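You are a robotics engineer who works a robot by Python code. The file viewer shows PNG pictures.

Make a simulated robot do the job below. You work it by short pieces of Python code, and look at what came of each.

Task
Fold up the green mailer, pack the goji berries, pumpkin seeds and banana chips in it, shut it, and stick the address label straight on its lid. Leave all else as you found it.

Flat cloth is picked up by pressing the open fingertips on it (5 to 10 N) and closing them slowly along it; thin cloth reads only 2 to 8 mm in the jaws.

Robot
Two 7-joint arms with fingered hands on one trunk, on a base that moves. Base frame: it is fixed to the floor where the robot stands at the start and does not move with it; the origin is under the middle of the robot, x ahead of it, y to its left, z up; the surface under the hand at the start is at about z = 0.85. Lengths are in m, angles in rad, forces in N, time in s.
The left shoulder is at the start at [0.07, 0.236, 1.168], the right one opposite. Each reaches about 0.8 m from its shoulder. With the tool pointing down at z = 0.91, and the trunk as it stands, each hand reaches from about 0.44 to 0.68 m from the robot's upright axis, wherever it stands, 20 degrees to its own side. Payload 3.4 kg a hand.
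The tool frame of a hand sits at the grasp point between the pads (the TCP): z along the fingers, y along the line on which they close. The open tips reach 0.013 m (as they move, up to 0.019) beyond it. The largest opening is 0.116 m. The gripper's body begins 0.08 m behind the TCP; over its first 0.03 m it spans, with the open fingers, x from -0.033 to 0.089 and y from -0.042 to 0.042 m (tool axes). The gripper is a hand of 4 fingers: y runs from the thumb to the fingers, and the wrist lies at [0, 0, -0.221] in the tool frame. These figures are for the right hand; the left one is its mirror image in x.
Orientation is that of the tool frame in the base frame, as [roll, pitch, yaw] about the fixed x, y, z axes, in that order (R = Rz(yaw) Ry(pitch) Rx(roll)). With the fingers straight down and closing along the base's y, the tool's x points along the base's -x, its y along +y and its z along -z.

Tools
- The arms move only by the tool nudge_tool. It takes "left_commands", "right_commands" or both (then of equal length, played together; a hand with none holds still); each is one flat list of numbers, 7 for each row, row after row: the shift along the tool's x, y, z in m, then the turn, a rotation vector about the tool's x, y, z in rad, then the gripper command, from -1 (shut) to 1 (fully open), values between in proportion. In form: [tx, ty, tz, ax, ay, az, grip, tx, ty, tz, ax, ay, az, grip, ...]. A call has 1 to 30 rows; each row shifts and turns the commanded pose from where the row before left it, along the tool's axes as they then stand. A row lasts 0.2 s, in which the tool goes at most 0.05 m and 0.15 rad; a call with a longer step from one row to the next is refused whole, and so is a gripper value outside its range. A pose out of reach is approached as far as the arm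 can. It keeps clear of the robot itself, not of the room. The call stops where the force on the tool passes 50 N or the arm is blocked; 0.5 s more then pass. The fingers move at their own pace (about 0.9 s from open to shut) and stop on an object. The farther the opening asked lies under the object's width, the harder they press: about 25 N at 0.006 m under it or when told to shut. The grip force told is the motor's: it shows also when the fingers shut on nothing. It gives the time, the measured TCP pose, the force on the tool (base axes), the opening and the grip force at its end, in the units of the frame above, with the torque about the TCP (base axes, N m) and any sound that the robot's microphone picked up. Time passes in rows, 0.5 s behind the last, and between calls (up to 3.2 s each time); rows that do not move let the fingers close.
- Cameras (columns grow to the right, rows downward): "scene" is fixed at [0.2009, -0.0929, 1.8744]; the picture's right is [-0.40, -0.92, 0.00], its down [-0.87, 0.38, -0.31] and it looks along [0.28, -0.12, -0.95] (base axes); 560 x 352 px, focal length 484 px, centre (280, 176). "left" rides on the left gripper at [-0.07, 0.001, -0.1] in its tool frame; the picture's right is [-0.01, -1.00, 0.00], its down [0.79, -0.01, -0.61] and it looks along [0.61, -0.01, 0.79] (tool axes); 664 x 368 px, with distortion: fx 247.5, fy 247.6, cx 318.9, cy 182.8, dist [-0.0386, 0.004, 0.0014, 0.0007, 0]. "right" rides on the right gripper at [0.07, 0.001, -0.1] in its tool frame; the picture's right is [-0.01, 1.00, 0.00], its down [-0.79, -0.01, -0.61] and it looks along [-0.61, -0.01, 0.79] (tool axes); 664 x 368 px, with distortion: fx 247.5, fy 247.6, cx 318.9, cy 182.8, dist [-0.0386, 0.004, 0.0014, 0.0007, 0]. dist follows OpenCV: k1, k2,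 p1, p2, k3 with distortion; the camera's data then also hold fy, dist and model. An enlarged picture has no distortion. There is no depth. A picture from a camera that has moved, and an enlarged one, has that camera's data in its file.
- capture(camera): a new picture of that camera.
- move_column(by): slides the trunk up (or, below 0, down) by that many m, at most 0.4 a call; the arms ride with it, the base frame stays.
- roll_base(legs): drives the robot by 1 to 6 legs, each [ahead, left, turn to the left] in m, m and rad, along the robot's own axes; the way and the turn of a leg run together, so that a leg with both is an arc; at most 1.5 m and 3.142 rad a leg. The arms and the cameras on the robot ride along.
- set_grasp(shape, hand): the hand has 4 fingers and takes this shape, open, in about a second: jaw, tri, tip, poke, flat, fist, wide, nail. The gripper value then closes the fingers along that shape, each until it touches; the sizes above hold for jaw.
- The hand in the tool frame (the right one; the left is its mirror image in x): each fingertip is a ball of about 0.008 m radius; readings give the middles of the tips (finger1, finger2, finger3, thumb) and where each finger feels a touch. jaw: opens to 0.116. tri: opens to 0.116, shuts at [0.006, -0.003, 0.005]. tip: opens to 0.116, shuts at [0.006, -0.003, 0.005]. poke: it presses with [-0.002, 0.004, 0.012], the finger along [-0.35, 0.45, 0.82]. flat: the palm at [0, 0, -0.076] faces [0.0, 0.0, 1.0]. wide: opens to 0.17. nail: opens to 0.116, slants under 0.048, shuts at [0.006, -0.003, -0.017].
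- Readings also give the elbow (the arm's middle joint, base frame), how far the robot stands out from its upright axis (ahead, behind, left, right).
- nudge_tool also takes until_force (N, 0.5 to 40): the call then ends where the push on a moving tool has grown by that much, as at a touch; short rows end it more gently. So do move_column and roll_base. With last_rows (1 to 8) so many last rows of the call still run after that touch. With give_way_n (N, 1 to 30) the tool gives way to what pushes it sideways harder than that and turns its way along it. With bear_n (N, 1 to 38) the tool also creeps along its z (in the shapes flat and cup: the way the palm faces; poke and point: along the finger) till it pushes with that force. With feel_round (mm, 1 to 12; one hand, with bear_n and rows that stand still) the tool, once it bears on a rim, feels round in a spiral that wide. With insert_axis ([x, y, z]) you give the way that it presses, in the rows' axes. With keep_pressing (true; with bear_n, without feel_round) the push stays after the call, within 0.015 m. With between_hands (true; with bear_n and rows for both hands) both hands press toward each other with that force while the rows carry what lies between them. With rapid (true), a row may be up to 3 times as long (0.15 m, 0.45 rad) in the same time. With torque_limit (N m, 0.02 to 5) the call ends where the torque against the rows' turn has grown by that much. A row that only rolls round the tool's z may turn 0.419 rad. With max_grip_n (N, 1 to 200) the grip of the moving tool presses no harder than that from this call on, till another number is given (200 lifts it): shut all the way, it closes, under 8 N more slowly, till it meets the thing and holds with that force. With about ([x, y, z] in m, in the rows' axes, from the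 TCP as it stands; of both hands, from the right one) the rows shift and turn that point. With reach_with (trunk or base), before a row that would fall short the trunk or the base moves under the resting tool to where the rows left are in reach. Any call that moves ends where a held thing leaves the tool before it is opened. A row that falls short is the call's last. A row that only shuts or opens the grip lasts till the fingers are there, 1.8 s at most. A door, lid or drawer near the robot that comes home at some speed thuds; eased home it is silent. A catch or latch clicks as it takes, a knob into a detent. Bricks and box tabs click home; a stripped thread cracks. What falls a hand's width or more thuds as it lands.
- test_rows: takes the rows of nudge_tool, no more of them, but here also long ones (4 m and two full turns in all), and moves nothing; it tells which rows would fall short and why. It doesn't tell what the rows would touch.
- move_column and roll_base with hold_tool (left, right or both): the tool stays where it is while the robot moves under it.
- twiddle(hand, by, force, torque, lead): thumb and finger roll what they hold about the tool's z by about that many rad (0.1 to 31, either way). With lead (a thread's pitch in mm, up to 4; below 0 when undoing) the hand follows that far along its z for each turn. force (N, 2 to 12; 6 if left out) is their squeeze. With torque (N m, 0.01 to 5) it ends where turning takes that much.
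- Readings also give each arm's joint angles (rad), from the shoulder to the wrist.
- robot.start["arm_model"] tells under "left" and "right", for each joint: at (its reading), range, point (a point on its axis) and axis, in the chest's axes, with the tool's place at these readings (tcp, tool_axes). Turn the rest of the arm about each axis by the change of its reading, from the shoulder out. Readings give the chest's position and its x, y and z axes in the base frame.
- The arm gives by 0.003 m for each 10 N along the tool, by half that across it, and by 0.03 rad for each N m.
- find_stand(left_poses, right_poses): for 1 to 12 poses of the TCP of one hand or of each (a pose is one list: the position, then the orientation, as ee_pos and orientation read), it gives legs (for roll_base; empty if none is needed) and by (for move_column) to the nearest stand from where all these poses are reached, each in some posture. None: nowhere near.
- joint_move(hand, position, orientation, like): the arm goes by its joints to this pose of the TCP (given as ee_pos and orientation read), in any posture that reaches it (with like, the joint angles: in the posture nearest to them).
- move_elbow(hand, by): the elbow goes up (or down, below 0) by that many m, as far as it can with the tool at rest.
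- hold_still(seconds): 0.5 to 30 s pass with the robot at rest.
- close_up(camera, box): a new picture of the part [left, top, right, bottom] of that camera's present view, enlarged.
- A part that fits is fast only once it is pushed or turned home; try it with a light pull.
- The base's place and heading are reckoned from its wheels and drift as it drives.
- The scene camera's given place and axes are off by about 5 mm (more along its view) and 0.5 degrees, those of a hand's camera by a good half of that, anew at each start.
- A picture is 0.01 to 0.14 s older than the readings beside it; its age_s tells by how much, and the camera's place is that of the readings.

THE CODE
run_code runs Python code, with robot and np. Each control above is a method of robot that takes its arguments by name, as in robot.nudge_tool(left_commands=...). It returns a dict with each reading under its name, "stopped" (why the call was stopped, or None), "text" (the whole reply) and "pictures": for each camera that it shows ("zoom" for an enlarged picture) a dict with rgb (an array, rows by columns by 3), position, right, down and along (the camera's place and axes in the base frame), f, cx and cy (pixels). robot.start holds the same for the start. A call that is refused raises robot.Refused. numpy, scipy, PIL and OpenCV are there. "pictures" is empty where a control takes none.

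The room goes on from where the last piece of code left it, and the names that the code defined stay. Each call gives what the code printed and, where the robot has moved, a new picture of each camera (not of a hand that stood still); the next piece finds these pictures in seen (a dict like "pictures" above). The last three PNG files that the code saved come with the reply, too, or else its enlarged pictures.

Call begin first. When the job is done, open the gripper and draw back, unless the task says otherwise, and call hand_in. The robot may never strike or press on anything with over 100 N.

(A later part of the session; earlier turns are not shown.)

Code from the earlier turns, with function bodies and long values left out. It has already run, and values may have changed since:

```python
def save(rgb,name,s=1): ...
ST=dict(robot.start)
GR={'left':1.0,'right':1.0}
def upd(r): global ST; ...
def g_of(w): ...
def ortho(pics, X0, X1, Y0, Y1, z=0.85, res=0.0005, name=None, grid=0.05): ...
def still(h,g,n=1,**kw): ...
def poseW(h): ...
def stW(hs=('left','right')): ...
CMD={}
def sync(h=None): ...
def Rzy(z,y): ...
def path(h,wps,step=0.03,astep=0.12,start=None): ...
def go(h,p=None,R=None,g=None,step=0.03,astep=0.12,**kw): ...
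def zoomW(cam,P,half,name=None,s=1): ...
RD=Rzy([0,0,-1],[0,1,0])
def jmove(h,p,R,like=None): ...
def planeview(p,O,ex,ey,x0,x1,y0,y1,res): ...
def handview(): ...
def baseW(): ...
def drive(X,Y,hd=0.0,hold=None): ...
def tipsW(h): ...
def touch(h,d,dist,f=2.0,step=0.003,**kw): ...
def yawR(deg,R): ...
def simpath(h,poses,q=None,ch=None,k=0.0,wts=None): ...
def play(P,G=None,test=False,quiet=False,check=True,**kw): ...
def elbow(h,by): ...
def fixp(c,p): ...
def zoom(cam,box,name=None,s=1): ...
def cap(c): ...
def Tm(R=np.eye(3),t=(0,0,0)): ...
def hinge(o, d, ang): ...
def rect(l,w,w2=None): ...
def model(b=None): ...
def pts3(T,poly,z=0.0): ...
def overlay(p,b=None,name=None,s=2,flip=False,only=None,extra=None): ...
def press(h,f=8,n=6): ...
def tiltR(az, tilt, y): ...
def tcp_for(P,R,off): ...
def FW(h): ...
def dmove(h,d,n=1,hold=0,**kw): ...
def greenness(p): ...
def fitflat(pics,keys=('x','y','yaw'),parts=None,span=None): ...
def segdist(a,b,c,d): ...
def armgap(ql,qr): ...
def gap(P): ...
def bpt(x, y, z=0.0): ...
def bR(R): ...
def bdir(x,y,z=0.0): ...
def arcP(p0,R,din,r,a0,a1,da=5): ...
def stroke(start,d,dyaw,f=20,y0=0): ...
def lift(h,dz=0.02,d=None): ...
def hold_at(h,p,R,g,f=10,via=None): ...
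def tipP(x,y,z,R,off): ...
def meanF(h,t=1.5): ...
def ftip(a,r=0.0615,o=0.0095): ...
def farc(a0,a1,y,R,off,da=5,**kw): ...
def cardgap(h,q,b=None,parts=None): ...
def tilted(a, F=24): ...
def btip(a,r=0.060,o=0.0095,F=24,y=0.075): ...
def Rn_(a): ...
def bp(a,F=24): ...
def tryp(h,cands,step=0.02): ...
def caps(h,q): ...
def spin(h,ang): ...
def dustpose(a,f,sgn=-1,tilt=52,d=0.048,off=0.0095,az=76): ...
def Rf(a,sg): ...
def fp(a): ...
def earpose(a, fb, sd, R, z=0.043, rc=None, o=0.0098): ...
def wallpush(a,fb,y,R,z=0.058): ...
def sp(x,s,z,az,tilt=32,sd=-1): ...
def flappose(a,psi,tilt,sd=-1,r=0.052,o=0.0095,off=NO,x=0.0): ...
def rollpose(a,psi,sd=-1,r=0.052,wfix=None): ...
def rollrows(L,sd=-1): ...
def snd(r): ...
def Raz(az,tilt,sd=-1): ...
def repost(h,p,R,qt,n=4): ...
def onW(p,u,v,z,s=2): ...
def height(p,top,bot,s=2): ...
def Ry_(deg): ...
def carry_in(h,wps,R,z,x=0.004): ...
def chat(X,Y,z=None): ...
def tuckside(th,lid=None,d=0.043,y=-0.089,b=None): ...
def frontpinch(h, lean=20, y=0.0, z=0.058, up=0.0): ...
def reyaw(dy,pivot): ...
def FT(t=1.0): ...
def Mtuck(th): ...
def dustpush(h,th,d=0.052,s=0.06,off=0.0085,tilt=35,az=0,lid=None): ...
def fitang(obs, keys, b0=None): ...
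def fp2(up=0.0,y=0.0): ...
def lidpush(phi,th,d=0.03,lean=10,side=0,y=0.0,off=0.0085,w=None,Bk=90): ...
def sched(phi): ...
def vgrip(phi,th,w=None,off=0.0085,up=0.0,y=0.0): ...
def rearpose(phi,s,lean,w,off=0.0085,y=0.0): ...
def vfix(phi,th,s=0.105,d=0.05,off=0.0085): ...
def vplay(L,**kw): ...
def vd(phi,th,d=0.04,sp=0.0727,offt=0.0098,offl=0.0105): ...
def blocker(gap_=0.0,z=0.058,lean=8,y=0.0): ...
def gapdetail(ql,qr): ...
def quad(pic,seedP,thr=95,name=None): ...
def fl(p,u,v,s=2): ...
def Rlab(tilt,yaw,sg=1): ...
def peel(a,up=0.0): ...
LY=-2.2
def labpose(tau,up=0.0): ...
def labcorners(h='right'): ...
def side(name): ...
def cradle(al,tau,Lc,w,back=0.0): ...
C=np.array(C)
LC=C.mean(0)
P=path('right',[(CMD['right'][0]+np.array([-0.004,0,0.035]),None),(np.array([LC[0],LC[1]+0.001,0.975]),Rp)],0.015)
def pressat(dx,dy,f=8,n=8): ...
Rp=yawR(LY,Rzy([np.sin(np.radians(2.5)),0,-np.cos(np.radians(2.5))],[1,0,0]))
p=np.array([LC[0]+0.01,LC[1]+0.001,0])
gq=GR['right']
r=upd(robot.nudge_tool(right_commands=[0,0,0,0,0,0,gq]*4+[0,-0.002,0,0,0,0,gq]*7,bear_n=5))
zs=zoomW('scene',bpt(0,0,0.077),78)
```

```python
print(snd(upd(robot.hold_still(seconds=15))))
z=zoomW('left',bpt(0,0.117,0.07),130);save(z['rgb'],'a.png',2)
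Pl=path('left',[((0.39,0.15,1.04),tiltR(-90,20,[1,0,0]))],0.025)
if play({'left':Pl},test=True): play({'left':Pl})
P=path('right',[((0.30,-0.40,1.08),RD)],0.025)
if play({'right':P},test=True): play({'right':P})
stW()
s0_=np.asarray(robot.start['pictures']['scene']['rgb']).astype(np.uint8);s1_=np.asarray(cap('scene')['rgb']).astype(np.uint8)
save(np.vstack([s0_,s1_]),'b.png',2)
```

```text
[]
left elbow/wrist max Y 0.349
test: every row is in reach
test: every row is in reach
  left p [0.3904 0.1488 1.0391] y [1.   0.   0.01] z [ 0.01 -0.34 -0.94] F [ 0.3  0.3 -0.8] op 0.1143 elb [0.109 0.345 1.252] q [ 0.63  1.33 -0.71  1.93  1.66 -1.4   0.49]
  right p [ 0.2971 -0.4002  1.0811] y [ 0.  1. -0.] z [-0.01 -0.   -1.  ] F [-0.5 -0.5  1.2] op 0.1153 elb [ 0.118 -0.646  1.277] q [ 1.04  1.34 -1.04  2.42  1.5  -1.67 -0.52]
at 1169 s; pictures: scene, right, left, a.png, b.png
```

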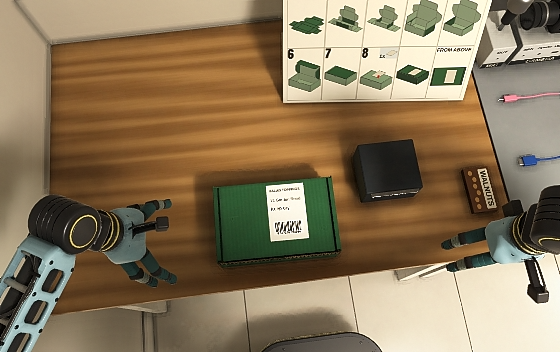

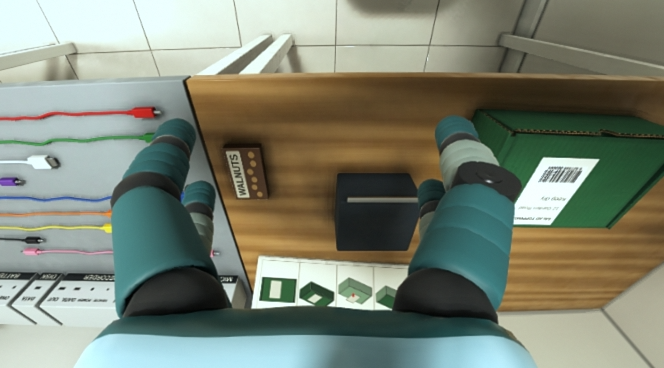

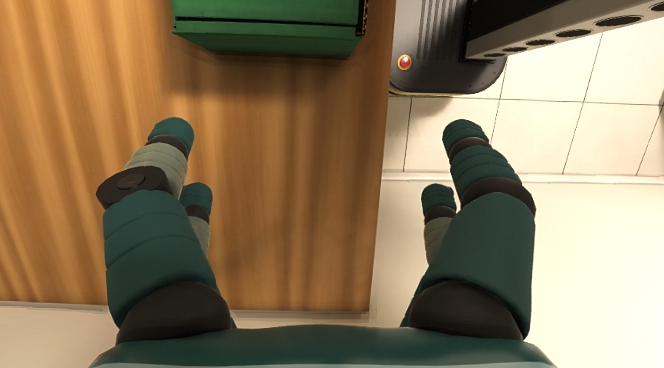

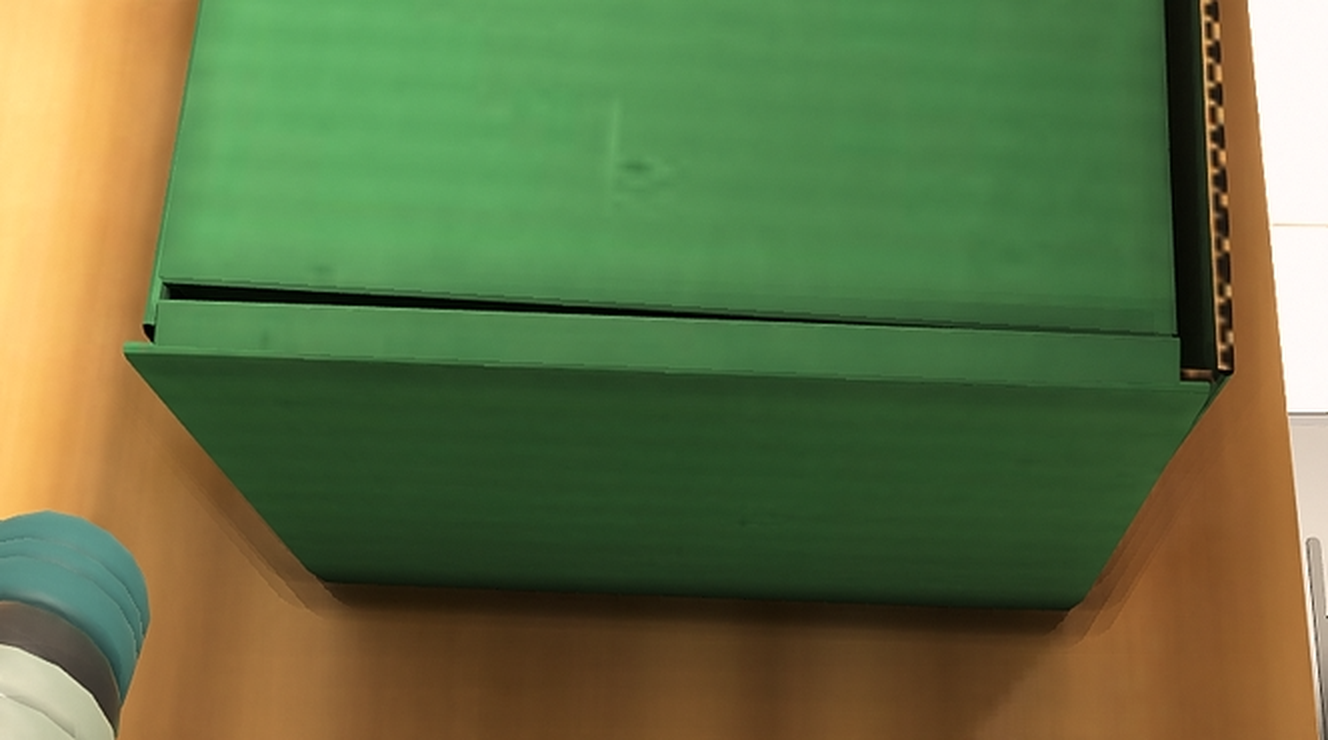

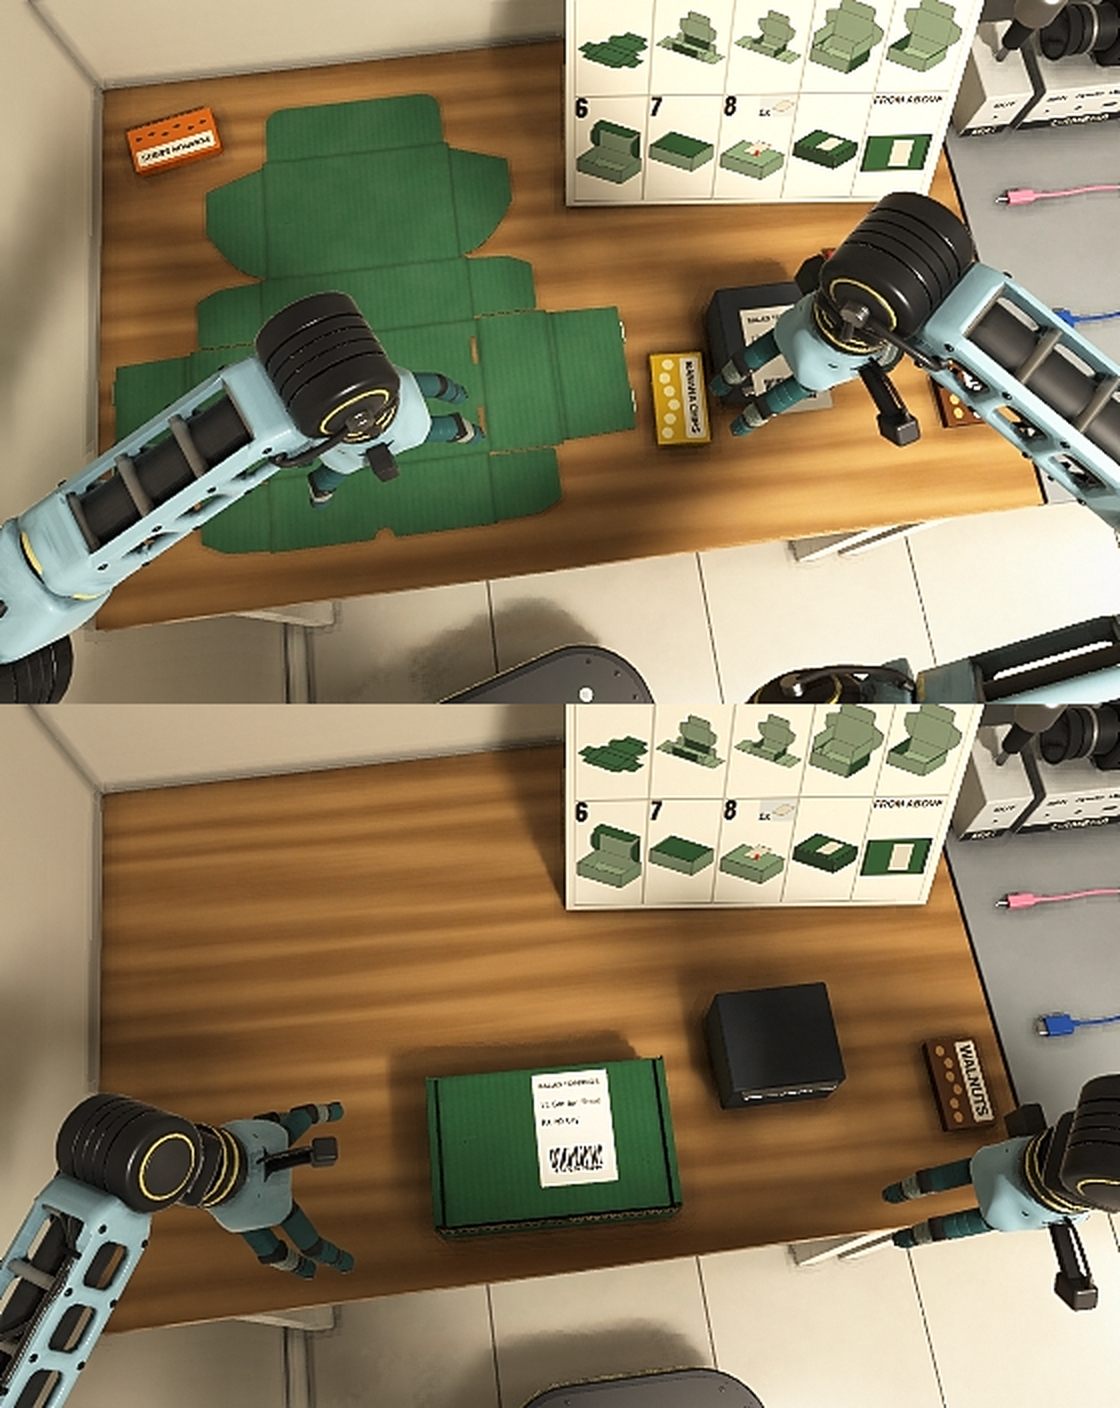

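Request:
hand_in()

```text
Handed in.
```

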